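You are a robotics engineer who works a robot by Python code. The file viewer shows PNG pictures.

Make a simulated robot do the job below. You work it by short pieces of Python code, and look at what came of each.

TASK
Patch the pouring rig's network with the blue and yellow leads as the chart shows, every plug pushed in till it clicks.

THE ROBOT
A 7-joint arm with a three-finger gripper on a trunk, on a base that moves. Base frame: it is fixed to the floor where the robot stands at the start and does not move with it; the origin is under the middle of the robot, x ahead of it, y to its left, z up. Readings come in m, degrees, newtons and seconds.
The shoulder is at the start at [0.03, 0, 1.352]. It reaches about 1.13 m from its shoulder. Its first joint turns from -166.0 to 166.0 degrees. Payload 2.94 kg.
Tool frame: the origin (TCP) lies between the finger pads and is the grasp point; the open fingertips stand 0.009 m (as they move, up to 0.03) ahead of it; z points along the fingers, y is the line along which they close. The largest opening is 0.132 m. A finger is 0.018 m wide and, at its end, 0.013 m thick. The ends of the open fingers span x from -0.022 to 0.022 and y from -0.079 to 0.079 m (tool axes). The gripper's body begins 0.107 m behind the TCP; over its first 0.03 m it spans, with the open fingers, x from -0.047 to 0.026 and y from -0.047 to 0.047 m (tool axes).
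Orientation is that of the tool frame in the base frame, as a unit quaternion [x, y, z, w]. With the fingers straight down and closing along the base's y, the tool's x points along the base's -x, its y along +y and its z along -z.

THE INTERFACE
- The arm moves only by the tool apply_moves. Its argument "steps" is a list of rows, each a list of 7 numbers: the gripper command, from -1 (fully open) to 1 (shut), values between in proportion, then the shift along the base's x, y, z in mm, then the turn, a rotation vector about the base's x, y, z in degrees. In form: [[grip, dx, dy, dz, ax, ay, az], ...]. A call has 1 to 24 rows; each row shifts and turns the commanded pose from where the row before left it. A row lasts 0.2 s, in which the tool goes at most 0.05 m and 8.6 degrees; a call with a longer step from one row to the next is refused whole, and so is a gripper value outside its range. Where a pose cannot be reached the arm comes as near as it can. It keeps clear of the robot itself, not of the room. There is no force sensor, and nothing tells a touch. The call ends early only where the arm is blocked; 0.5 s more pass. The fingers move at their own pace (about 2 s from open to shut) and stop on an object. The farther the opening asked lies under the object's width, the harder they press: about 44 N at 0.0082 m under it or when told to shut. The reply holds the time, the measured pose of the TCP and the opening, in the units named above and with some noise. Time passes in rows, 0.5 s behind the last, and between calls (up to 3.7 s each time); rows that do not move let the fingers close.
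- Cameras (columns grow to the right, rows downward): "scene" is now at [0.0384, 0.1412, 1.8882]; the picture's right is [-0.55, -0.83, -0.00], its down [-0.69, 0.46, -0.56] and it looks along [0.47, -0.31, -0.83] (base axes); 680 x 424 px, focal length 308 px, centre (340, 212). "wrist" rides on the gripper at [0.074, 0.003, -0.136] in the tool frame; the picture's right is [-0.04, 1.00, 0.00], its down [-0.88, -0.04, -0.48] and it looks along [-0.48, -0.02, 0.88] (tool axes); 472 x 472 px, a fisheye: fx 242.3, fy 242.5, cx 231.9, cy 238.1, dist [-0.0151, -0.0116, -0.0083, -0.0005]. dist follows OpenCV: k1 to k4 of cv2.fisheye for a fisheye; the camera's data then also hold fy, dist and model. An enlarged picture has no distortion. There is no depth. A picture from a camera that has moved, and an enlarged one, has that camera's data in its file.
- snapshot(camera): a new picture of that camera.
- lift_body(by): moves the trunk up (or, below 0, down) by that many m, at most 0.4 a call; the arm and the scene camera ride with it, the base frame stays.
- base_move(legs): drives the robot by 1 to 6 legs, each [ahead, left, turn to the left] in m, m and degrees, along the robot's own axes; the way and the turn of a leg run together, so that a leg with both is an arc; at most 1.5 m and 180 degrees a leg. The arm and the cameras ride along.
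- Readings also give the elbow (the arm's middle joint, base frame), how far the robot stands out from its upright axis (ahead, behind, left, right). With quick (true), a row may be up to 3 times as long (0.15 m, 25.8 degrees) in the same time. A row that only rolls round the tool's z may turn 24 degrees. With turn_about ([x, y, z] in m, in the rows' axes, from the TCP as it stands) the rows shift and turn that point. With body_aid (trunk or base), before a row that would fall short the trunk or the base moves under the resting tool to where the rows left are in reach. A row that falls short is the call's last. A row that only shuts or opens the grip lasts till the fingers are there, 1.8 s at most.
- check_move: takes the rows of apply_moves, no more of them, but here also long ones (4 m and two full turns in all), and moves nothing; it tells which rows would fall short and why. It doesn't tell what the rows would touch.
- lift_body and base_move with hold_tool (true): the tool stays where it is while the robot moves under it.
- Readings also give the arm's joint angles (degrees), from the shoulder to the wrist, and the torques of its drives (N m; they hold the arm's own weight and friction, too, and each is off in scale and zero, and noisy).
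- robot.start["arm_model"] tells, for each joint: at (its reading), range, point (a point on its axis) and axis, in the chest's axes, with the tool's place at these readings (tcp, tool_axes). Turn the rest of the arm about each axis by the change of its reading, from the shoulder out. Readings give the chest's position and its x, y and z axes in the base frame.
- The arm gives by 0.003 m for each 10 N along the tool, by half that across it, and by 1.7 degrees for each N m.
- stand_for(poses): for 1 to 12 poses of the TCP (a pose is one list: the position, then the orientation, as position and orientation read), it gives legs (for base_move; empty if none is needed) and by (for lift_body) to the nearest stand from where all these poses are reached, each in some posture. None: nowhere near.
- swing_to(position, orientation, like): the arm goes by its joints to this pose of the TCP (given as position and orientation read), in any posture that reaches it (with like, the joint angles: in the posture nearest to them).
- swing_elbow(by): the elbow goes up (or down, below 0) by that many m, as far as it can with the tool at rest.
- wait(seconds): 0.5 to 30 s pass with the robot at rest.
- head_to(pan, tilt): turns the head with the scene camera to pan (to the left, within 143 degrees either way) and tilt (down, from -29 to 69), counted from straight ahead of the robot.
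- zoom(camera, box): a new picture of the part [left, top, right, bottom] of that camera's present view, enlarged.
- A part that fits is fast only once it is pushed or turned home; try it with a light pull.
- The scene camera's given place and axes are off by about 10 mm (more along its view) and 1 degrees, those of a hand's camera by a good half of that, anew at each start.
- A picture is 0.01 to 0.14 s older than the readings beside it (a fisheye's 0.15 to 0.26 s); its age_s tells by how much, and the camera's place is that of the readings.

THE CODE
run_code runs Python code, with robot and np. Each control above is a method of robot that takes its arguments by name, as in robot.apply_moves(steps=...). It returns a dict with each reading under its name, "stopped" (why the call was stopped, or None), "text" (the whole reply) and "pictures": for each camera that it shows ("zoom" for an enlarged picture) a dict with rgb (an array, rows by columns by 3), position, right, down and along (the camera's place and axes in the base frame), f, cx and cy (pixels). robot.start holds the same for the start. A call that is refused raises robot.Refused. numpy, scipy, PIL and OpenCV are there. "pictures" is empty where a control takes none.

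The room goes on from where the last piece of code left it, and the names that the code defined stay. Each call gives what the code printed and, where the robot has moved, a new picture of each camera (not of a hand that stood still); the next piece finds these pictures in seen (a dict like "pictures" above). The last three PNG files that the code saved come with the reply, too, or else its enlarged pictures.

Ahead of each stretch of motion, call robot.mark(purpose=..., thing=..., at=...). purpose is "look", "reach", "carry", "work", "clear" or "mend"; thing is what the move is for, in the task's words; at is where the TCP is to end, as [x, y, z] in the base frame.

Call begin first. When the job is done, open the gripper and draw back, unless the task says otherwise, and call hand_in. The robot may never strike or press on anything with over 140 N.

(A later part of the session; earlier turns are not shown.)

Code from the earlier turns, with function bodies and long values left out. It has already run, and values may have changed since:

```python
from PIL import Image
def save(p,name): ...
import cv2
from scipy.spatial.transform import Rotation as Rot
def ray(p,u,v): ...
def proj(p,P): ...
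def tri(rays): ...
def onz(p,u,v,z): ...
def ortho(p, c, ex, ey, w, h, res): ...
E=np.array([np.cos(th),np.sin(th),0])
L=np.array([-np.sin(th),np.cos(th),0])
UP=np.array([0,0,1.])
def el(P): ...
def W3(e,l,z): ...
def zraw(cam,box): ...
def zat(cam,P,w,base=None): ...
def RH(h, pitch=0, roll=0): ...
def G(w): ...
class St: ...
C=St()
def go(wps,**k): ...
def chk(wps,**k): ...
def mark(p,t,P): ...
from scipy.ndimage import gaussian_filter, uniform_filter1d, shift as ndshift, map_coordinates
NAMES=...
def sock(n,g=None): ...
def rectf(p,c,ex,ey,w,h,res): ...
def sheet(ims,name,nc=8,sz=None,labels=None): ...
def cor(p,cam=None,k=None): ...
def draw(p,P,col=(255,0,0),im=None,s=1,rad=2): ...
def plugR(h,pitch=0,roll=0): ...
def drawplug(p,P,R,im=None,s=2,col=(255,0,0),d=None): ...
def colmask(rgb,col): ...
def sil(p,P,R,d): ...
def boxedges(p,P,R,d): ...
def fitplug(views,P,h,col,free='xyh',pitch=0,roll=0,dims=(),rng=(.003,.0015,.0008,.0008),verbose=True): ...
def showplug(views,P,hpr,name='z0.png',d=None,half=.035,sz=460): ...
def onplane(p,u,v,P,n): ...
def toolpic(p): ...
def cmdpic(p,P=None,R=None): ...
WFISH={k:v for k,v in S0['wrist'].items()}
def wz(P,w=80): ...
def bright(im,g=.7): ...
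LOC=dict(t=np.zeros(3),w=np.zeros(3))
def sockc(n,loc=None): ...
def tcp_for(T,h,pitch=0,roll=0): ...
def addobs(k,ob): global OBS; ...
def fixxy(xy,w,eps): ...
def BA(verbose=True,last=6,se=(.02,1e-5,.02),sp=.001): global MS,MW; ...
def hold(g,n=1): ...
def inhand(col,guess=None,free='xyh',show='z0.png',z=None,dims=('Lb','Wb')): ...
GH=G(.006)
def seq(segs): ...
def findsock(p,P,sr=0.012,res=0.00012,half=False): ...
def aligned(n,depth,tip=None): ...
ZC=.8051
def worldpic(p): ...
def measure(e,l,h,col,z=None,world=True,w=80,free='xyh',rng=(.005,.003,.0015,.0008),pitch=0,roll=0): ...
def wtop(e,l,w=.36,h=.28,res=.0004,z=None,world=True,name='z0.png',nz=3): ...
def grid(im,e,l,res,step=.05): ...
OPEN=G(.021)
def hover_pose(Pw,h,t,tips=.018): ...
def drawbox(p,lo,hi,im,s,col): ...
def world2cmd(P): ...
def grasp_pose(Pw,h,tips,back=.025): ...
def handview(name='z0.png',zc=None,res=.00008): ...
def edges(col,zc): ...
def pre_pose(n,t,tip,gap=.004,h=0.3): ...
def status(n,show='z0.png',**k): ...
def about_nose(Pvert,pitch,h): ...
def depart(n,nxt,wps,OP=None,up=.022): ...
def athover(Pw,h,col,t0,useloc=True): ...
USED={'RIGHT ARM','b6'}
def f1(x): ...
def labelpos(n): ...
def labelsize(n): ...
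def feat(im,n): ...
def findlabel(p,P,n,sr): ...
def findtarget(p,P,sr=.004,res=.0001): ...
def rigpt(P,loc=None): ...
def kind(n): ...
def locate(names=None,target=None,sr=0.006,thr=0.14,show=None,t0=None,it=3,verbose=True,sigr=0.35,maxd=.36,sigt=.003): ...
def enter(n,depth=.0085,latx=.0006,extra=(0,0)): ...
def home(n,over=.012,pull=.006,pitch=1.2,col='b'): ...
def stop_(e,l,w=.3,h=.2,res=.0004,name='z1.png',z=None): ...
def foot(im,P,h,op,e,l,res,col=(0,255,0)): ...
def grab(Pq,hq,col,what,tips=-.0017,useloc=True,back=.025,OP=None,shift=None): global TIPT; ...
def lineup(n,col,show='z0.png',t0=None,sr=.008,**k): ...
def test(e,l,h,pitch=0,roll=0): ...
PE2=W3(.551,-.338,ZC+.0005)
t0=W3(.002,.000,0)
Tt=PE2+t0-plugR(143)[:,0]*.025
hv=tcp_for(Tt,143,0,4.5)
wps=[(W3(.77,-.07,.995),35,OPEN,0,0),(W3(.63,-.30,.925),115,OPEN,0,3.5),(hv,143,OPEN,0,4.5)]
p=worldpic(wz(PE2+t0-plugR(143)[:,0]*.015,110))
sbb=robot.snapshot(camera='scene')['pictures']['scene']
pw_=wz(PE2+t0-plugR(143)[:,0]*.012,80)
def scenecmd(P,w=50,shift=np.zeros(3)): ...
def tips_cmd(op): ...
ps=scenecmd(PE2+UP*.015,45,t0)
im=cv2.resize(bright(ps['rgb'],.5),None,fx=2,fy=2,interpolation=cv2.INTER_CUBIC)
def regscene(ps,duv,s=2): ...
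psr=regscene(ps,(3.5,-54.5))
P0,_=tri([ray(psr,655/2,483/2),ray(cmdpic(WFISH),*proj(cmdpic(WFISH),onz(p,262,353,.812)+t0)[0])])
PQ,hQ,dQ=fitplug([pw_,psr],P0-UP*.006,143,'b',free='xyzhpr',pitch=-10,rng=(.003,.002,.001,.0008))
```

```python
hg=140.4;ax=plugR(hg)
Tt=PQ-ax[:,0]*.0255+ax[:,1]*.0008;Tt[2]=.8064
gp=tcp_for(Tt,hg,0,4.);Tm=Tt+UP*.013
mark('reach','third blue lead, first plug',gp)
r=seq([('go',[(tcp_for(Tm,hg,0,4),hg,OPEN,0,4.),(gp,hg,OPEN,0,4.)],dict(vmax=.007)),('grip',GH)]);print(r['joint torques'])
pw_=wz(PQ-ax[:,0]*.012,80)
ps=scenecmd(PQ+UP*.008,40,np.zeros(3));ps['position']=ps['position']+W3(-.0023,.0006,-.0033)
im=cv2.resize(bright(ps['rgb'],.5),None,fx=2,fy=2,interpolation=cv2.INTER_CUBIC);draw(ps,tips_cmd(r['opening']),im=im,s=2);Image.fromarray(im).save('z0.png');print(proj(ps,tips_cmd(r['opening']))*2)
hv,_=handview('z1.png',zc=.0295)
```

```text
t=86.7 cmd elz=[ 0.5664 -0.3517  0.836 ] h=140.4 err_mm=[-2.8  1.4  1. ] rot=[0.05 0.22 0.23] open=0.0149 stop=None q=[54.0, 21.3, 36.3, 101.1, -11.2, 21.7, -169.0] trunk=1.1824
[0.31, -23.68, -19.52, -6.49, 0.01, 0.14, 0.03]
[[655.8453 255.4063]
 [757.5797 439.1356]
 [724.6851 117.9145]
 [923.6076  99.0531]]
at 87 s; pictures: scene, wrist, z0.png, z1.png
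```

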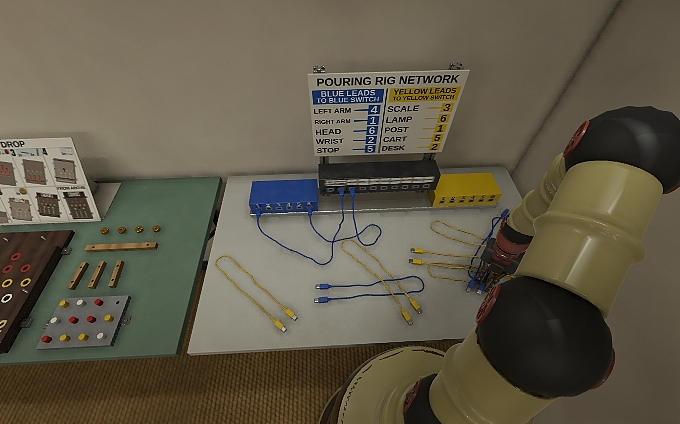

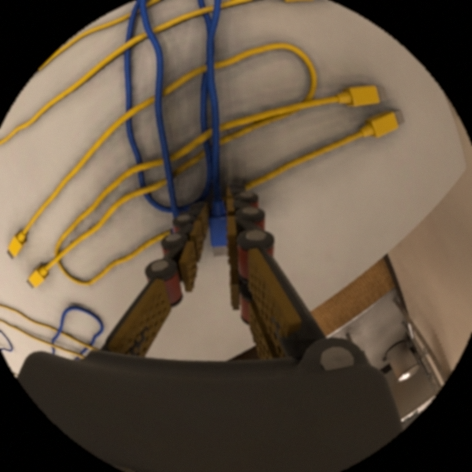

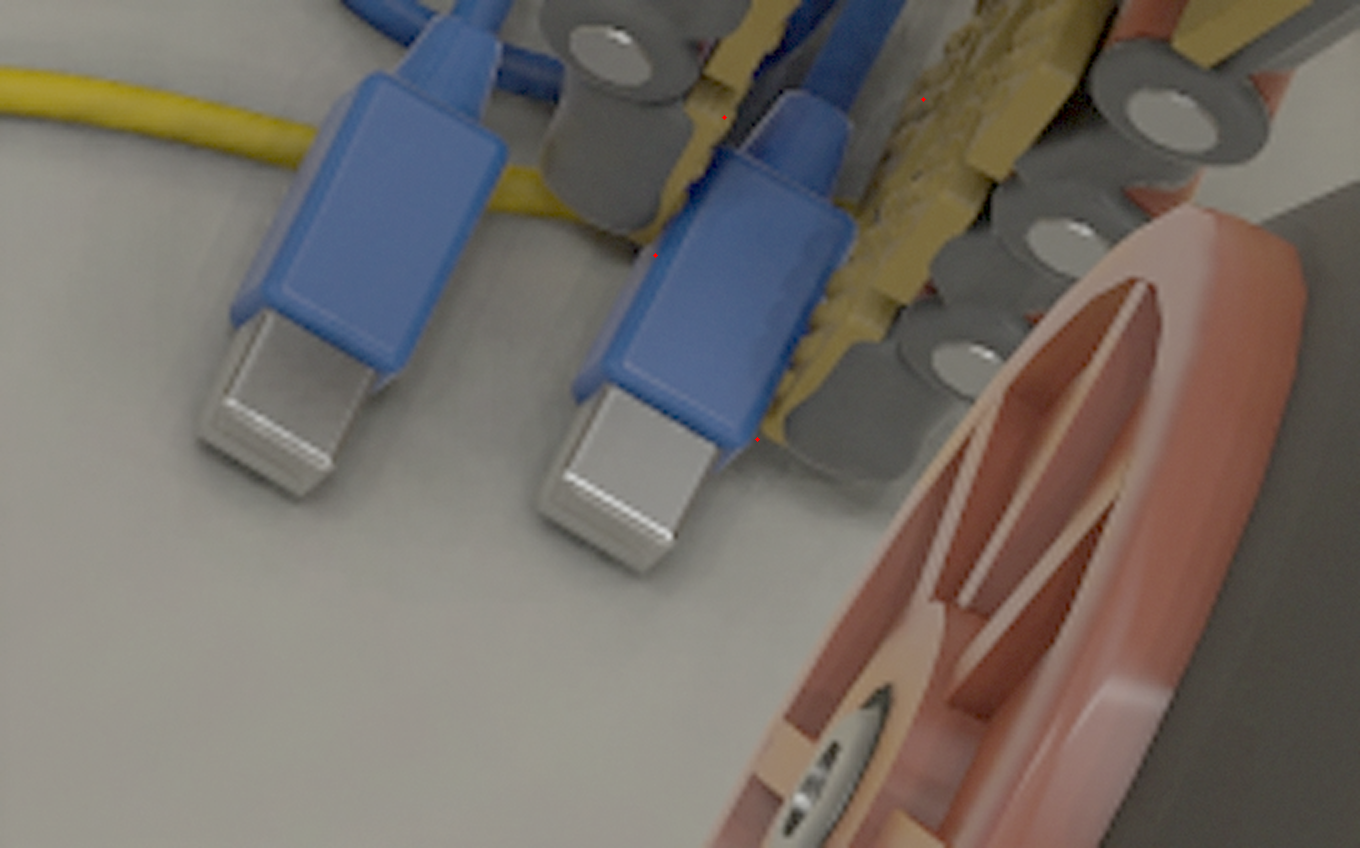

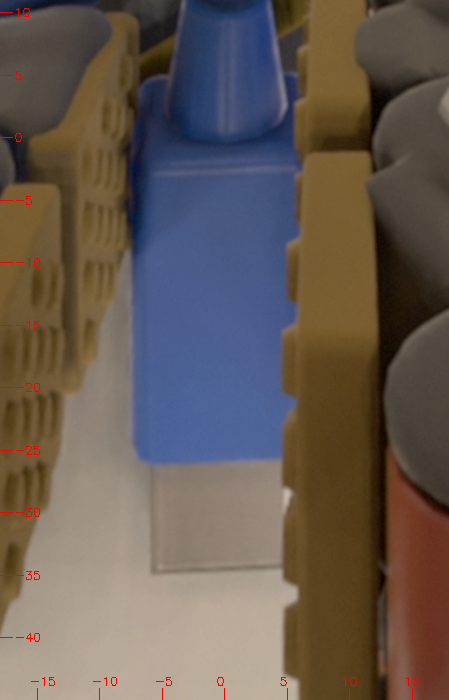

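```python
psr=regscene(ps,(-3,-5))
camT=toolpic(WFISH)['position']
def tri_hand(psr,uv,xw,zplane,s=2):
    o,d=ray(psr,uv[0]/s,uv[1]/s);o=C.R.T@(o-C.P);d=C.R.T@d
    q=np.array([xw,-.0004,zplane]);d2=(q-camT)/np.linalg.norm(q-camT)
    A=np.array([[d[0],-d2[0]],[d[2],-d2[2]]]);t=np.linalg.solve(A,(camT-o)[[0,2]]);return o+d*t[0]
N=tri_hand(psr,(619,508),-.0346,.0255);F=tri_hand(psr,(678,398),-.0254,.0255);Rr=tri_hand(psr,(783,187),-.0029,.0255)
print(N*1000,F*1000,Rr*1000,'pitch body',np.degrees(np.arctan2(F[2]-Rr[2],Rr[0]-F[0])),'len',np.linalg.norm(F-Rr)*1000)
Ph,hh,_=fitplug([pw_,psr],PQ,hg,'b',free='xyzhp',pitch=-8.6,roll=4,rng=(.002,.001,.0008));print(C.R.T@(Ph-C.P)*1000)
sheet(showplug([pw_,psr],Ph,hh,None),'z0.png')
```

```text
[-36.853   -0.1818  29.049 ] [-25.1705  -0.0799  25.1027] [-0.8482 -0.3025 20.8073] pitch body 10.015278980698515 len 24.699724035023685
plug elz [ 545.8 -337.3  806.1] h,p,r [140.7  -5.8   4. ] {} n [62, 83] inl 114
[-25.083   -0.0588  30.0075]
at 87 s; pictures: z0.png
```

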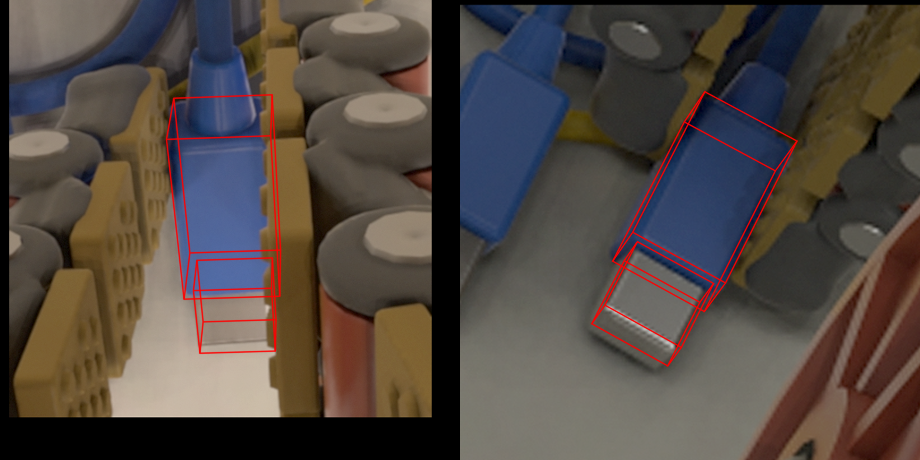

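```python
PB=9.5;TIPT=np.array([-.0366,-.0004,.0328])
def pre_pose(n,t,tip,gap=.005,h=-.4): return sock(n)+t-E*gap-RH(h,PB)@tip
def about_nose(Pvert,pitch,h):
    piv=TIPT+np.array([.011,0,0]);return Pvert+RH(h,PB)@piv-RH(h,PB+pitch)@piv
def enter(n,depth=.0085,latx=.0006,extra=(0,0)):
    s_=C.R.T@(sockc(n)-C.P);m=el(C.R@(s_-TIPT));m[1]+=extra[0];m[2]+=extra[1];dl=m[1]+np.clip(m[1]*.6,-latx,latx)
    h=C.h+0.7*(np.degrees(LOC['w'][2])-C.h);P0=C.P+C.R@TIPT-RH(h,PB)@TIPT
    P1=P0+W3(max(m[0]-.0015,0),dl,m[2]);P2=P0+W3(m[0]+depth,m[1]+(dl-m[1])*.7,m[2])
    C.seat=P0+W3(m[0]+.0108,m[1],m[2]);C.t_free=LOC['t'].copy();C.w_free=LOC['w'].copy()
    mark('work',f'push plug into {n}',C.seat)
    r=seq([('go',[(P1,h,GH,PB,0)],dict(vmax=.004)),('go',[(P2,h,GH,PB,0)],dict(vmax=.004))]);print(r['joint torques'])
    LOC['t']=LOC['t']+E*.003;LOC['w']=LOC['w']-L*np.radians(.3)
    USED.add(n)
    return status(n,sr=.010,sigr=.5)
def plugview(name=None,res=.00008):
    """picture of the held plug, rectified on the plane of its nose's top"""
    Rp=Rot.from_euler('y',PB,degrees=True).as_matrix();ax=Rp@[-1,0,0];dn=Rp@[0,0,1]
    p=toolpic(zraw('wrist',[184,195,264,275]));c_=TIPT*[1,0,1]-dn*.004-ax*.019
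    im=bright(ortho(p,c_,[0,1,0],ax,0.036,0.056,res));H,Wd=im.shape[:2];k_=res*1000
    for k in range(-15,16,5): x=int(Wd/2+k/k_);cv2.line(im,(x,H-12),(x,H),(255,0,0),1);cv2.putText(im,str(k),(x-8,H-15),0,.4,(255,0,0),1)
    for k in range(-45,10,5): y=int(H/2+(k+19)/k_);cv2.line(im,(0,y),(12,y),(255,0,0),1);cv2.putText(im,str(k),(14,y+4),0,.4,(255,0,0),1)
    if name: Image.fromarray(im).save(name)
    return im
def status(n,show='z0.png',**k):
    ob=locate(target=None,show=None,verbose=False,**k)
    s_=C.R.T@(sockc(n)-C.P);m=el(C.R@(s_-TIPT))*1000;print('t',np.round(el(LOC['t'])*1000,1),'sd',np.round(LOC['sd'],2),'nose depth %.2f  socket left %.2f up %.2f'%(-m[0],m[1],m[2]))
    return -m[0],plugview(show)
def home(n,over=.012,pull=.0065,pitch=1.2):
    h=C.h
    mark('work',f'push plug home in {n}',C.seat)
    r=go([(about_nose(C.seat+E*over,pitch,h),h,GH,PB+pitch,0)],vmax=.006);f1=r['joint torques']
    LOC['t']=C.t_free+E*(over-.001);LOC['w']=C.w_free-L*np.radians(1)
    s1,i1=status(n,show=None,sr=.012,sigr=1)
    mark('work',f'light pull on plug in {n}',C.seat)
    r=go([(C.seat-E*pull,h,GH,PB,0)],vmax=.008);f2=r['joint torques']
    LOC['t']=C.t_free-E*(pull+.0003);LOC['w']=C.w_free+L*np.radians(.5)
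    s2,i2=status(n,show=None,sr=.012,sigr=.7)
    print('wrist torques push',f1[4:6],'pull',f2[4:6])
    sheet([i1,i2],'z0.png')
def lineup(n,col,show='z0.png',t0=None,sr=.008,**k):
    ob=locate(target=n,t0=t0,sr=sr,show='z2.png',**k)
    s_=C.R.T@(sockc(n)-C.P)
    if PB==0: edges(col,TIPT[2])
    print('socket in tool',np.round(s_*1000,2),' miss (ahead, left, up) mm',np.round(el(C.R@(s_-TIPT))*1000,2))
    return plugview(show)
i0=plugview()
t0=W3(.003,-.001,0)
pre=pre_pose('WRIST',t0,TIPT)
mark('carry','third blue lead to WRIST',pre)
wps=[(C.P+W3(.002,0,.035),136,GH,0,4),(W3(.64,-.27,.94),90,GH,2,1),(W3(.73,-.05,pre[2]+.004),20,GH,8,0),(pre+W3(-.035,0,0),-.4,GH,PB,0),(pre,-.4,GH,PB,0)]
chk(wps)
r=go(wps)
i1=lineup('WRIST','b',t0=t0,show=None);sheet([i0,i1],'z0.png')
```

```text
21 rows: every row is in reach
t=92.3 cmd elz=[0.8292 0.0047 0.9637] h=-0.4 err_mm=[ 0.1  1.1 -0. ] rot=[-0.22 -0.02  0.25] open=0.0149 stop=None q=[11.4, 21.9, 25.0, 91.4, -1.5, 31.9, 5.2] trunk=1.1818
locate t [-0.36 -1.41 -0.42] w [-0.02 -0.16 -0.56] sd [0.1 0.1 0.1] l:b4=0.22 m:b5=0.17 l:b5=0.17 l:b6=0.10 m:LEFT=0.15 l:LEFT=0.13 l:RIGH=0.10 m:WRIS=0.07 m:SCAL=0.07 m:LAMP=0.12 l:LAMP=0.17 m:POST=0.09 l:POST=0.22 m:CART=0.12 l:CART=0.17 m:DESK=0.11
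socket in tool [-38.25  -1.24  33.38]  miss (ahead, left, up) mm [ 1.71 -0.85 -0.3 ]
at 93 s; pictures: scene, wrist, z2.png, z0.png
```

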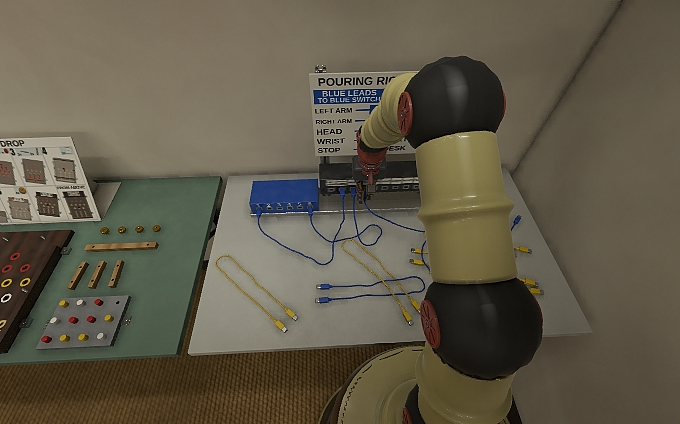

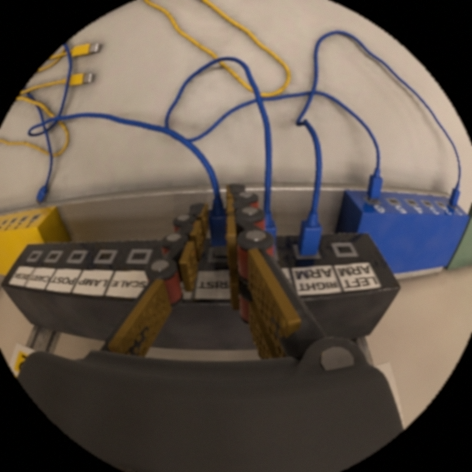

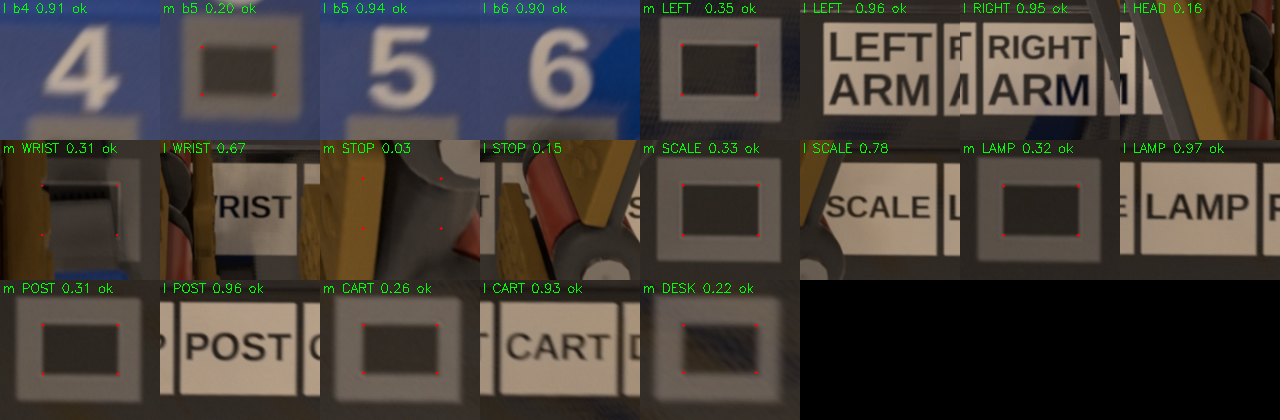

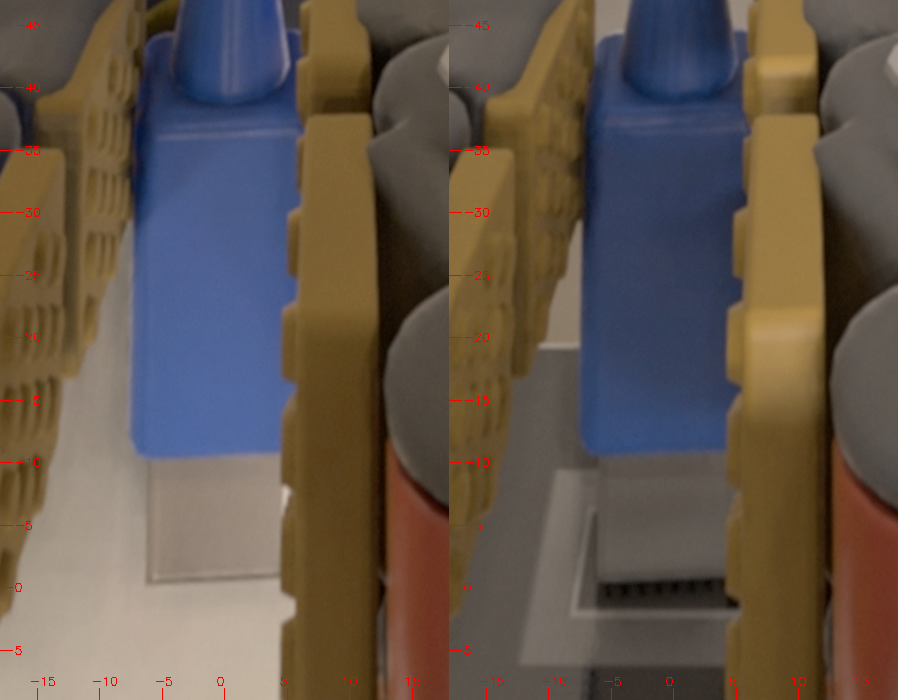

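```python
d,hv=enter('WRIST')
if d>2.8: home('WRIST')
```

```text
t=93.8 cmd elz=[0.8394 0.0036 0.9634] h=-0.5 err_mm=[-4.3  0.6 -0.2] rot=[-0.17  0.45  0.37] open=0.0149 stop=None q=[11.5, 23.2, 24.6, 89.9, -1.3, 33.1, 4.8] trunk=1.1821
[1.4, -27.41, -25.31, -14.59, -0.17, -2.45, 0.15]
t [ 7.3 -2.4 -0.4] sd [0.1  0.12 0.09] nose depth 0.63  socket left -0.66 up 0.15
at 94 s; pictures: scene, wrist, z0.png
```

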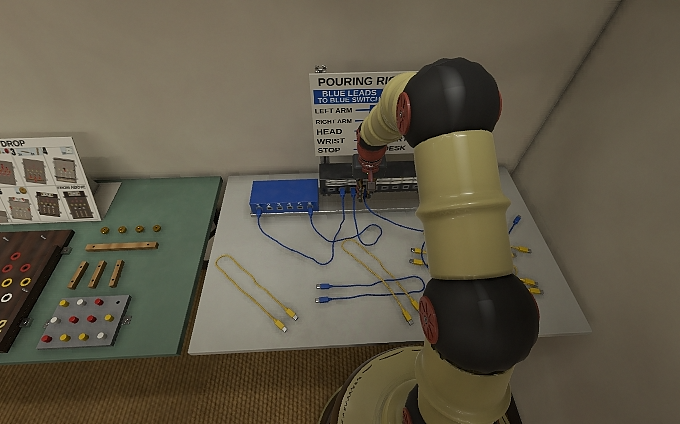

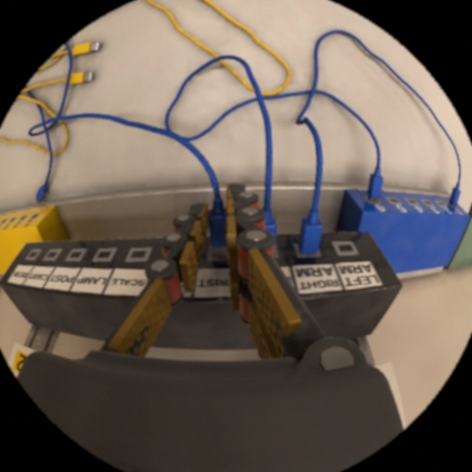

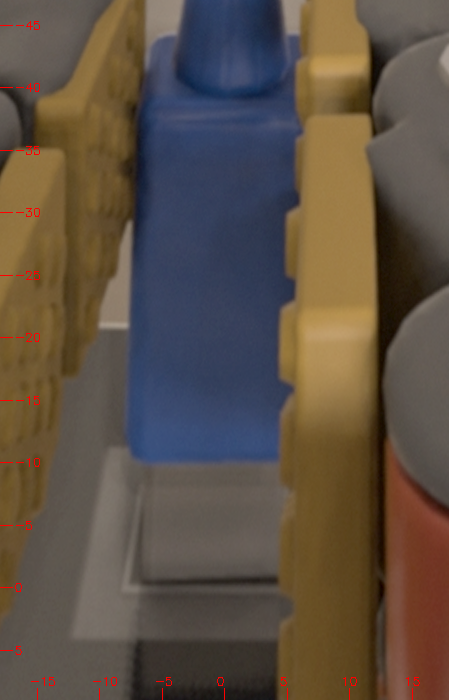

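```python
def retry(n,dl,dz,back=.004,fwd=.0):
    d=W3(0,dl,dz);P1=C.P+d-E*back;P2=C.P+d+E*fwd
    C.seat=C.seat+d*np.array([1,1,1])*.8
    mark('work',f'push plug into {n}',C.seat)
    r=seq([('go',[(P1,C.h,GH,PB,0)],dict(vmax=.005)),('go',[(P2,C.h,GH,PB,0)],dict(vmax=.003))]);print(r['joint torques'])
    LOC['t']=C.t_free+E*.004
    return status(n,sr=.012,sigr=.5)
d,hv=retry('WRIST',-.0013,.0008,fwd=.001)
```

```text
t=94.6 cmd elz=[0.8404 0.0023 0.9642] h=-0.5 err_mm=[-4.9  1.9 -0.9] rot=[-0.07  0.58  0.37] open=0.0149 stop=None q=[11.6, 23.3, 24.5, 89.8, -1.1, 33.4, 4.6] trunk=1.1821
[2.0, -28.46, -26.1, -15.2, -0.18, -2.84, 0.16]
t [ 4.5 -3.4  1.2] sd [0.1  0.1  0.09] nose depth 4.42  socket left -0.41 up 0.92
at 95 s; pictures: scene, wrist, z0.png
```

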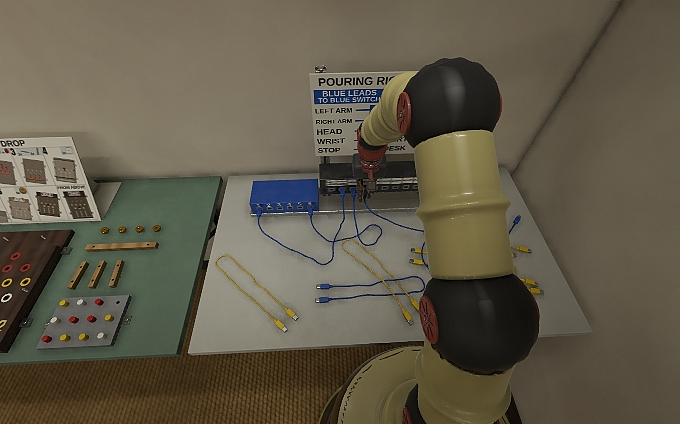

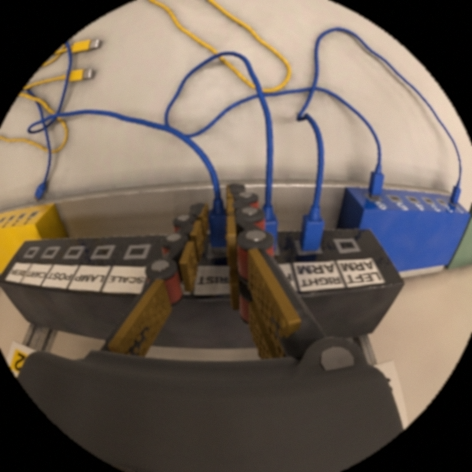

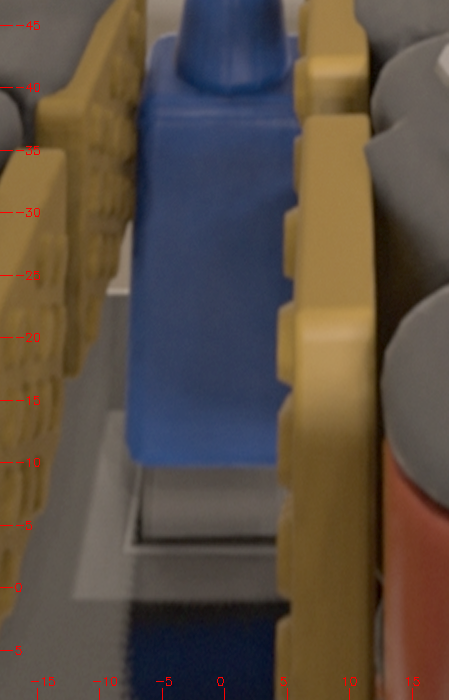

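```python
C.seat=C.seat+E*.001+UP*.0005;C.t_free=W3(.001,-.003,.001)
home('WRIST')
```

```text
t=95.8 cmd elz=[0.8541 0.0029 0.9639] h=-0.5 err_mm=[-12.    2.1  -1. ] rot=[-0.09  2.    0.37] open=0.0149 stop=None q=[11.6, 25.1, 23.9, 87.7, -1.0, 34.7, 4.5] trunk=1.1818
t [12.1 -2.7  0.6] sd [0.1  0.1  0.08] nose depth 10.28  socket left -0.04 up 0.31
t=97.2 cmd elz=[0.8362 0.0029 0.9645] h=-0.5 err_mm=[ 3.6  1.8 -0.8] rot=[-0.05 -0.35  0.13] open=0.0148 stop=None q=[11.7, 23.4, 23.1, 91.4, -1.1, 31.9, 4.7] trunk=1.1826
t [-4.8 -2.5  0.7] sd [0.1  0.11 0.1 ] nose depth 9.94  socket left 0.06 up -0.33
wrist torques push [-0.09, -7.56] pull [-0.04, 1.82]
at 97 s; pictures: scene, wrist, z0.png
```

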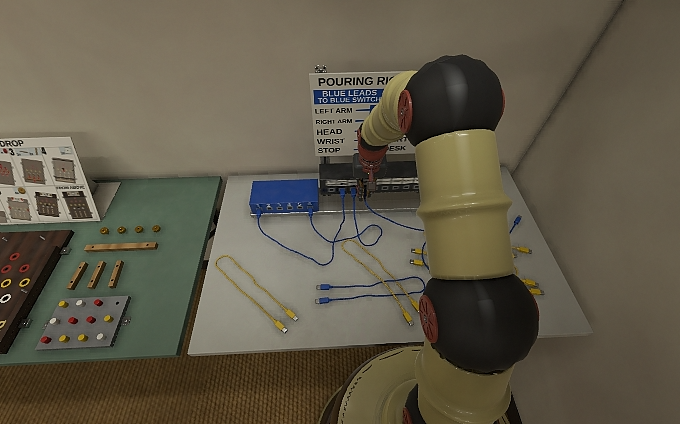

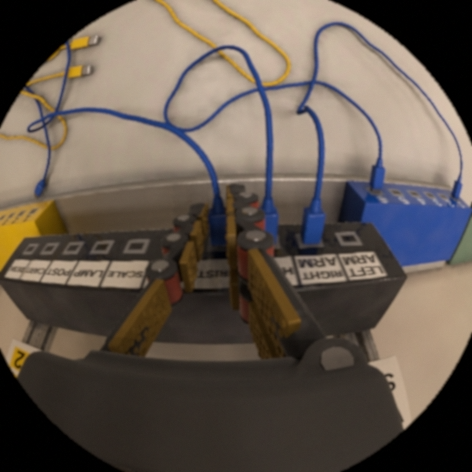

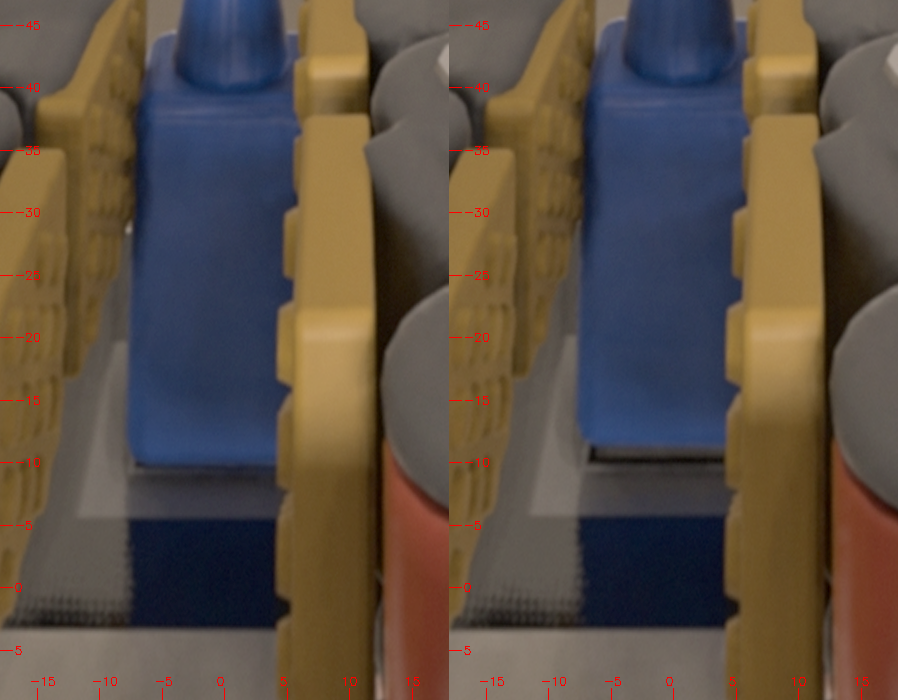

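```python
ps=scenecmd(sock('WRIST')-E*.015+L*.02,45);Image.fromarray(cv2.resize(bright(ps['rgb'],.5),None,fx=2,fy=2,interpolation=cv2.INTER_CUBIC)).save('z0.png')
p=worldpic(wz(sockc('WRIST')-E*.012,80))
P=sock('WRIST')-E*.001
im=showplug([p],P,(0,0,0),None,half=.03,sz=700)[0]
p2=worldpic(wz(sockc('RIGHT ARM')-E*.012,80));im2=showplug([p2],sock('RIGHT ARM')-E*.001,(0,0,0),None,half=.04,sz=700)[0]
sheet([im,im2],'z1.png')
```

```text
at 97 s; pictures: z0.png, z1.png
```

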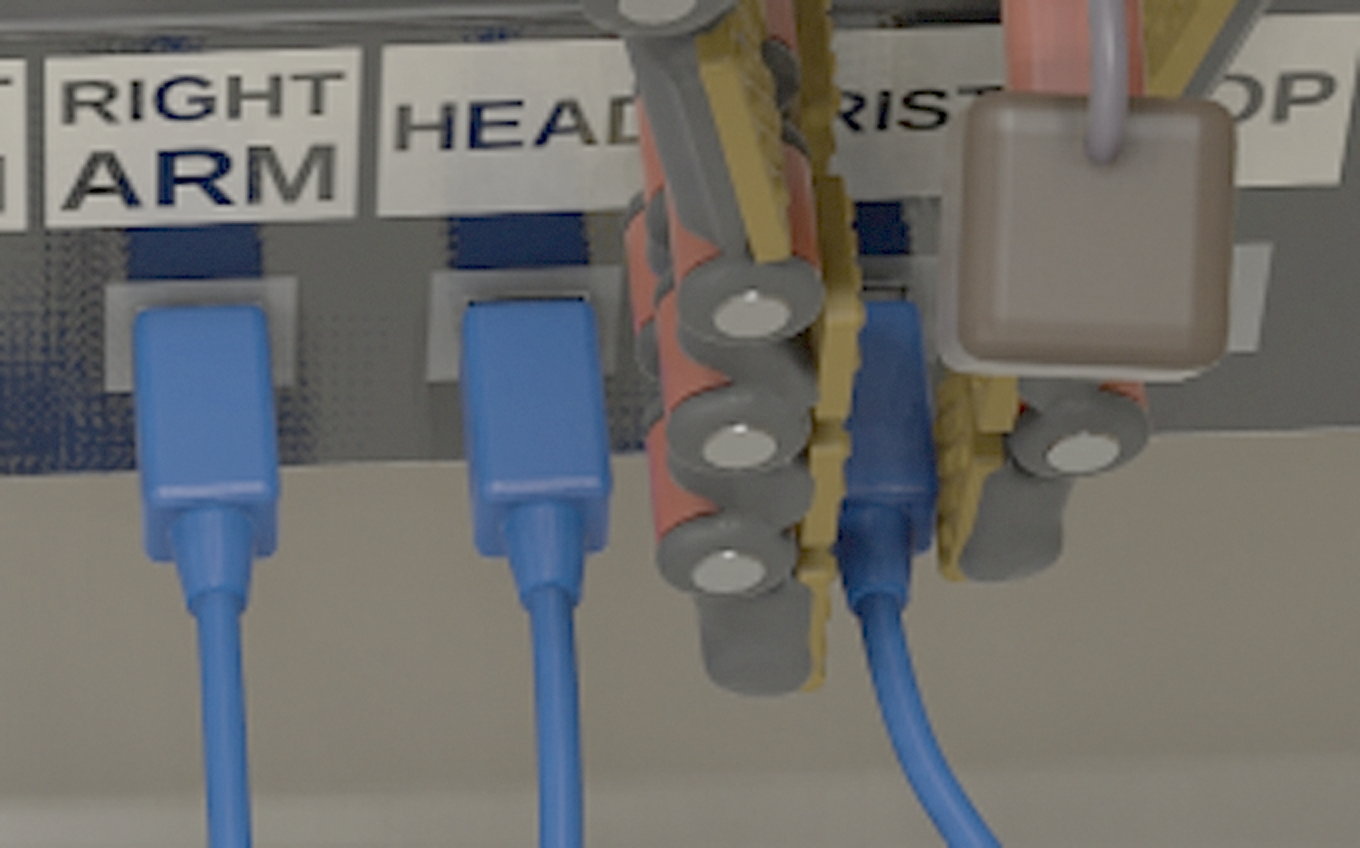

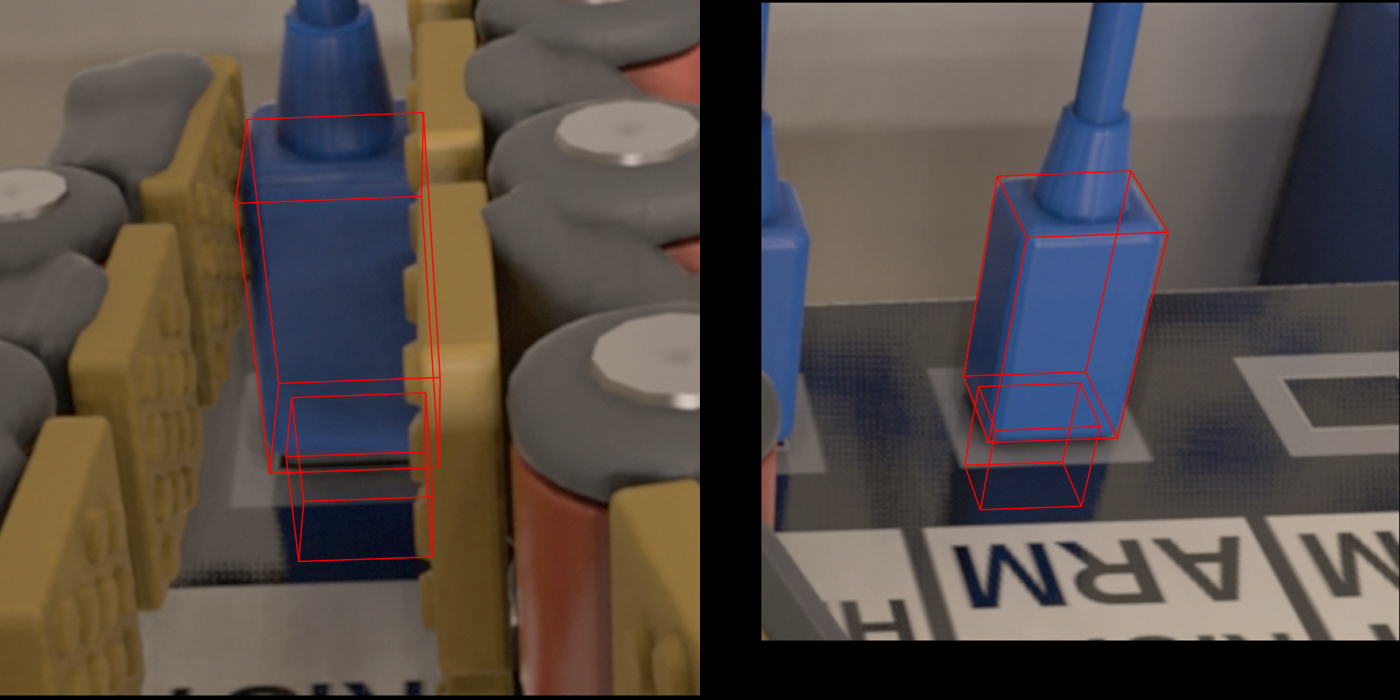

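```python
mark('work','light pull on plug in WRIST',C.P-E*.004)
r=go([(C.P-E*.004,C.h,GH,PB,0)],vmax=.003);print(r['joint torques'])
LOC['t']=LOC['t']-E*.002
d,hv=status('WRIST',sr=.012,sigr=.7)
```

```text
t=97.9 cmd elz=[0.8322 0.0029 0.9645] h=-0.5 err_mm=[-0.6  2.5  0.4] rot=[0.   0.24 0.04] open=0.0148 stop=None q=[11.6, 23.0, 23.3, 92.0, -1.1, 32.1, 4.8] trunk=1.1823
[0.45, -27.85, -23.83, -11.46, -0.2, -0.56, 0.16]
t [-3.  -2.3  0.5] sd [0.1  0.11 0.1 ] nose depth 3.94  socket left 0.03 up -0.33
at 98 s; pictures: scene, wrist, z0.png
```

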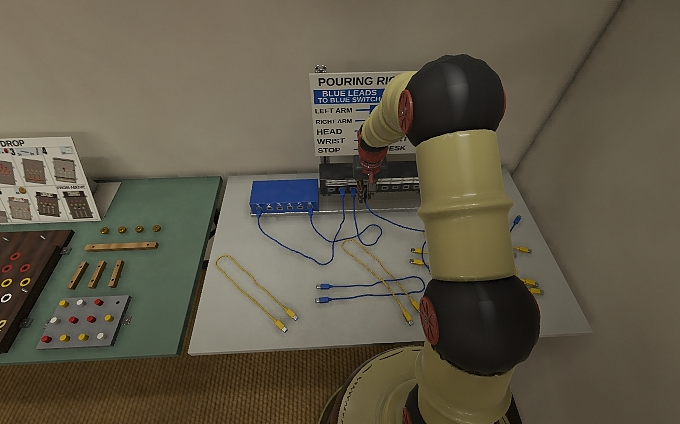

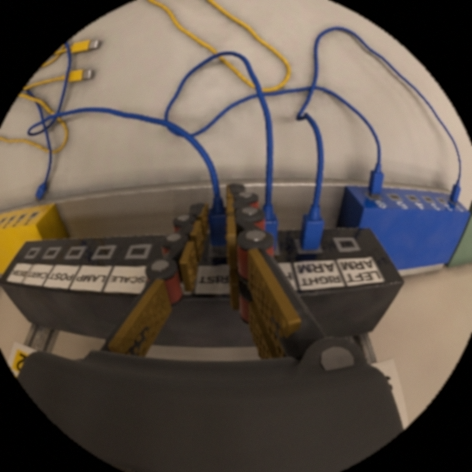

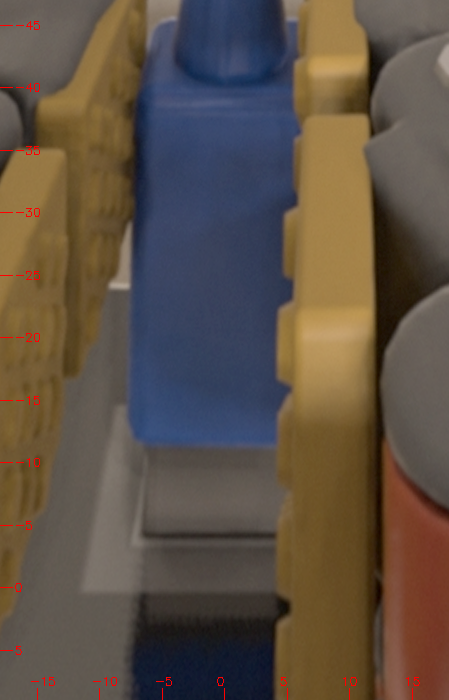

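```python
def restview(names,cam='scene',name='z0.png',res=.00008):
    ims=[]
    for n in names:
        p=scenecmd(sock(n)-E*.015,45) if cam=='scene' else worldpic(wz(sockc(n)-E*.015,80))
        # register on the label above the socket
        Q,sc_,_=findlabel(p,sock(n)+labelpos(n),n,.003);off=(Q-sock(n)-labelpos(n)) if sc_>.8 else np.zeros(3)
        c_=sock(n)+off+UP*.0058-E*.016
        im=bright(rectf(p,c_,-L,-E,.026,.056,res)[0],.55);im=np.ascontiguousarray(im);H,Wd=im.shape[:2]
        for k in range(-40,11,5):
            y=int(round(H//2-(k+16)/(res*1000)));cv2.line(im,(0,y),(18 if k%10 else 30,y),(255,0,0),1);cv2.putText(im,str(k),(2,y-3),0,.4,(255,0,0),1)
        m=colmask(rectf(p,c_,-L,-E,.006,.056,res)[0],'y' if n in NAMES[11:] else 'b').mean(1);ee=(H//2-np.arange(H))*res*1000-16
        g=np.gradient(gaussian_filter(m,2));sel=(ee>-6)&(ee<.8);k=np.where(sel)[0][g[sel].argmax()]
        cv2.putText(im,f'{n} {ee[k]:.2f}',(40,16),0,.55,(0,255,0),1);print(n,'front at %.2f'%ee[k],'label',round(float(sc_),2),np.round(el(off)*1000,2));ims.append(im)
    sheet(ims,name,nc=5)
restview(['b1','b6','RIGHT ARM','HEAD'])
```

```text
b1 front at -2.24 label 0.96 [ 0.   -0.1   0.06]
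b6 front at -5.92 label 0.97 [ 0.   -0.12  0.24]
RIGHT ARM front at -0.40 label 0.97 [-0.   -0.14  0.15]
HEAD front at -1.28 label 0.79 [0. 0. 0.]
at 98 s; pictures: z0.png
```

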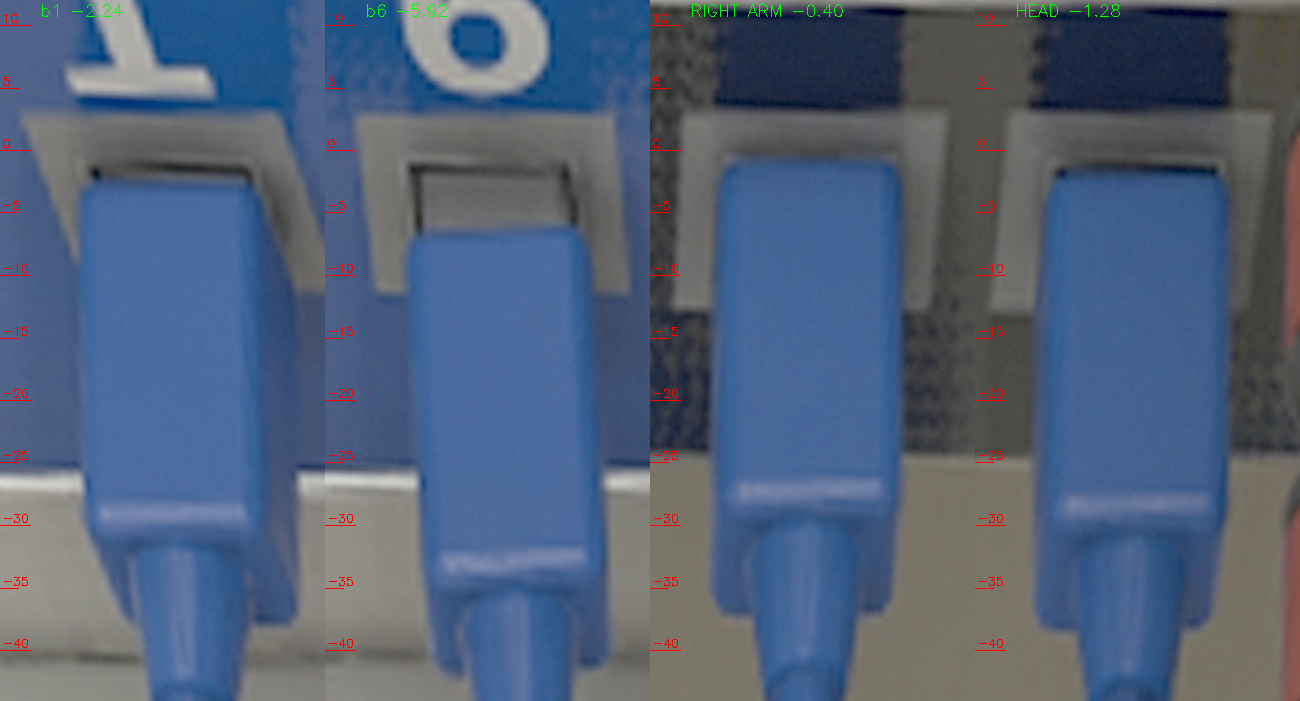

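```python
def depthw(n,col,res=.00005):
    """body front against the mouth plane (mm), and the rear top edge, from the wrist"""
    p=worldpic(wz(sockc(n)-E*.013,80));c_=sock(n)+UP*.0058-E*.016-L*.001
    im=rectf(p,c_,-L,-E,.006,.05,res)[0];H=im.shape[0];ee=(H//2-np.arange(H))*res*1000-16
    m=colmask(im,col).mean(1);g=np.gradient(gaussian_filter(m,3));sel=np.where((ee>-9)&(ee<1.2))[0];k=sel[g[sel].argmax()]
    w=np.clip(g[k-8:k+9]-.5*g[k],0,None);return float((w*ee[k-8:k+9]).sum()/w.sum())
def probe(n,col,tguess,wl=0,show=None):
    LOC['t']=tguess;LOC['w']=C.w_free+L*np.radians(wl)
    d,im=status(n,show=None,sr=.014,sigr=1.2,sigt=.005);tq=C.r['joint torques']
    f=-(tq[5]-.1)/.29;fr=depthw(n,col)
    print('   force ~%.1f N  j4 %.1f j5 %.2f  body front %.2f mm  pitch %.2f'%(f,tq[3],tq[4],fr,C.pitch+np.degrees(el(LOC['w'])[1])))
    cv2.putText(im,'%.0f N  %.2f'%(f,fr),(120,20),0,.7,(0,255,0),2);return im
mark('mend','blue plug in WRIST',C.seat)
Pn=C.seat.copy();h=C.h
r=seq([('go',[(about_nose(Pn+E*.010,1,h),h,GH,PB+1,0)],dict(vmax=.006)),('rest',1),('go',[(Pn+E*.001,h,GH,PB,0)],dict(vmax=.006)),('grip',G(.0205))])
i0=probe('WRIST','b',W3(.002,-.0025,.0005))
Image.fromarray(i0).save('z0.png')
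```

```text
t=101.2 cmd elz=[0.8437 0.0029 0.9645] h=-0.5 err_mm=[-1.2  0.8 -0.2] rot=[-0.3  -0.15  0.11] open=0.0208 stop=None q=[11.6, 24.1, 23.0, 90.5, -1.4, 32.6, 5.0] trunk=1.1823
t [ 0.1 -2.2  0.3] sd [0.1  0.11 0.08] nose depth 12.31  socket left 0.37 up -0.49
   force ~1.7 N  j4 -10.7 j5 0.09  body front -0.48 mm  pitch 9.39
at 101 s; pictures: scene, wrist, z0.png
```

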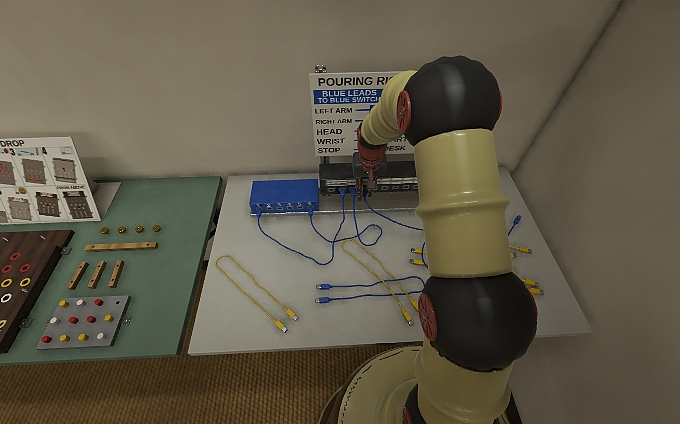

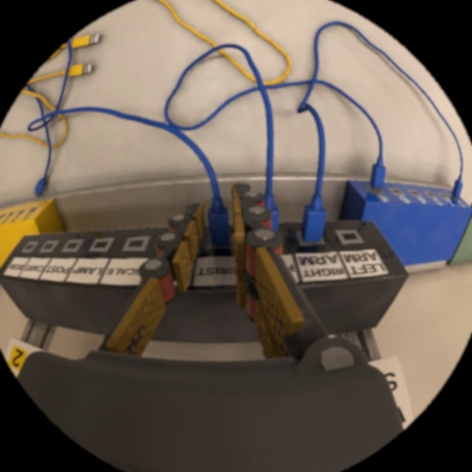

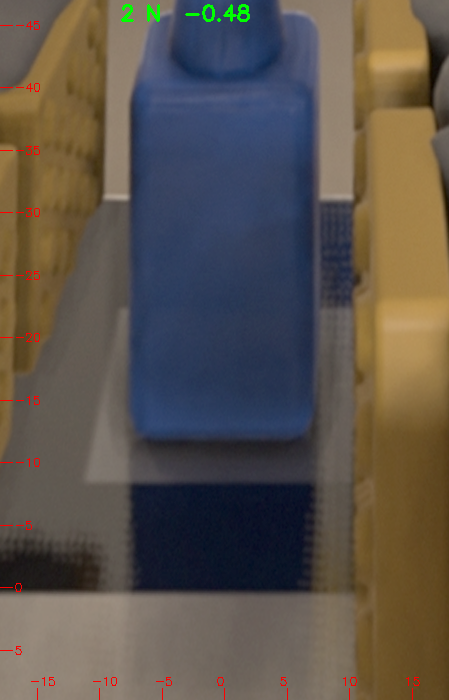

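```python
PB=0;TIPT=np.array([-.027-.0111,-.0003,.0215])
t0=W3(.0018,-.002,0)
P=sock('WRIST')+t0+E*.0111-RH(-.5)@TIPT
r=go([(P,-.5,C.g,0,0)],vmax=.005,wmax=4)
C.w_free=UP*np.radians(-.5)
i0=probe('WRIST','b',t0);Image.fromarray(i0).save('z0.png')
```

```text
t=102.6 cmd elz=[0.8475 0.0036 0.9589] h=-0.5 err_mm=[-2.6  1.5  1. ] rot=[0.11 0.01 0.07] open=0.0208 stop=None q=[12.0, 30.7, 19.6, 83.2, 0.3, 46.1, 3.4] trunk=1.1816
t [ 0.6 -2.   0.4] sd [0.08 0.1  0.08] nose depth 12.30  socket left -0.39 up 0.43
   force ~0.0 N  j4 -10.6 j5 -0.01  body front 0.15 mm  pitch -0.02
at 103 s; pictures: scene, wrist, z0.png
```

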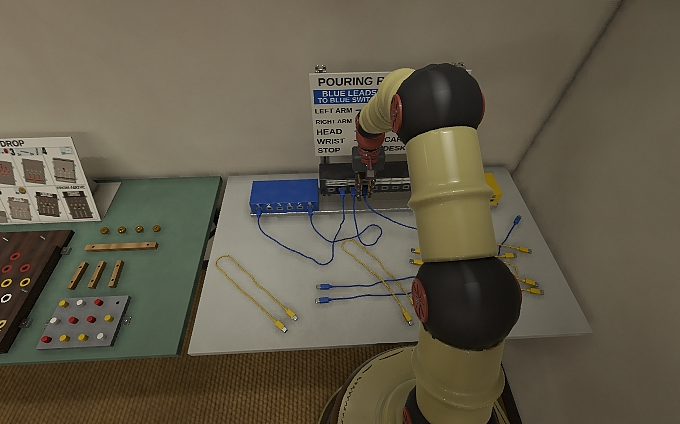

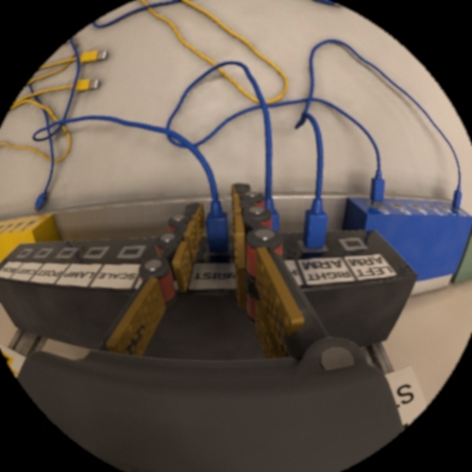

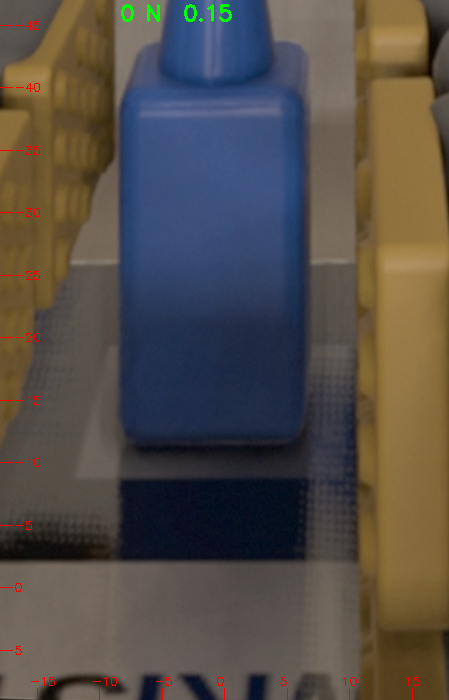

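```python
TIPT=np.array([-.0258-.0111,-.0004,.0211])
r=seq([('go',[(C.P-L*.0007,C.h,C.g)]),('grip',GH)])
ims=[probe('WRIST','b',W3(.001,-.002,.0004))]
C.seat=C.P.copy();C.t_free=LOC['t'].copy();h=C.h
mark('work','push plug home in WRIST',C.seat)
for ov,pt in[(.018,2.4),(.025,3.6)]:
    r=go([(about_nose(C.seat+E*ov,pt,h),h,GH,pt,0)],vmax=.007)
    ims.append(probe('WRIST','b',C.t_free+E*(ov-.0005),-pt-.3))
sheet(ims,'z0.png')
```

```text
t=103.9 cmd elz=[0.8475 0.0029 0.9589] h=-0.5 err_mm=[-1.7  1.6  0.8] rot=[0.11 0.01 0.19] open=0.0146 stop=None q=[12.0, 30.8, 19.6, 83.1, 0.2, 46.3, 3.3] trunk=1.1816
t [ 0.1 -2.1 -0.5] sd [0.08 0.1  0.09] nose depth 11.50  socket left 0.38 up -0.80
   force ~-0.0 N  j4 -10.9 j5 0.09  body front -0.73 mm  pitch -0.15
t=105.0 cmd elz=[0.8646 0.0029 0.9578] h=-0.5 err_mm=[-17.4   1.   -1.2] rot=[-0.12  2.5   0.41] open=0.0146 stop=None q=[11.9, 32.5, 19.2, 81.4, -0.2, 47.1, 3.5] trunk=1.1823
t [16.7 -2.5 -0. ] sd [0.14 0.13 0.09] nose depth 12.08  socket left 0.21 up -0.50
   force ~34.0 N  j4 -27.0 j5 -0.32  body front -1.29 mm  pitch -0.22
t=105.5 cmd elz=[0.8712 0.0029 0.9572] h=-0.5 err_mm=[-25.    0.8  -0.8] rot=[0.08 3.15 0.19] open=0.0146 stop=None q=[12.1, 32.7, 19.3, 81.2, 0.2, 46.5, 3.3] trunk=1.182
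t [22.6 -2.6  1.3] sd [0.43 0.14 0.13] nose depth 12.68  socket left 0.18 up 0.28
   force ~47.2 N  j4 -33.8 j5 -0.47  body front -1.07 mm  pitch -0.27
at 106 s; pictures: scene, wrist, z0.png
```

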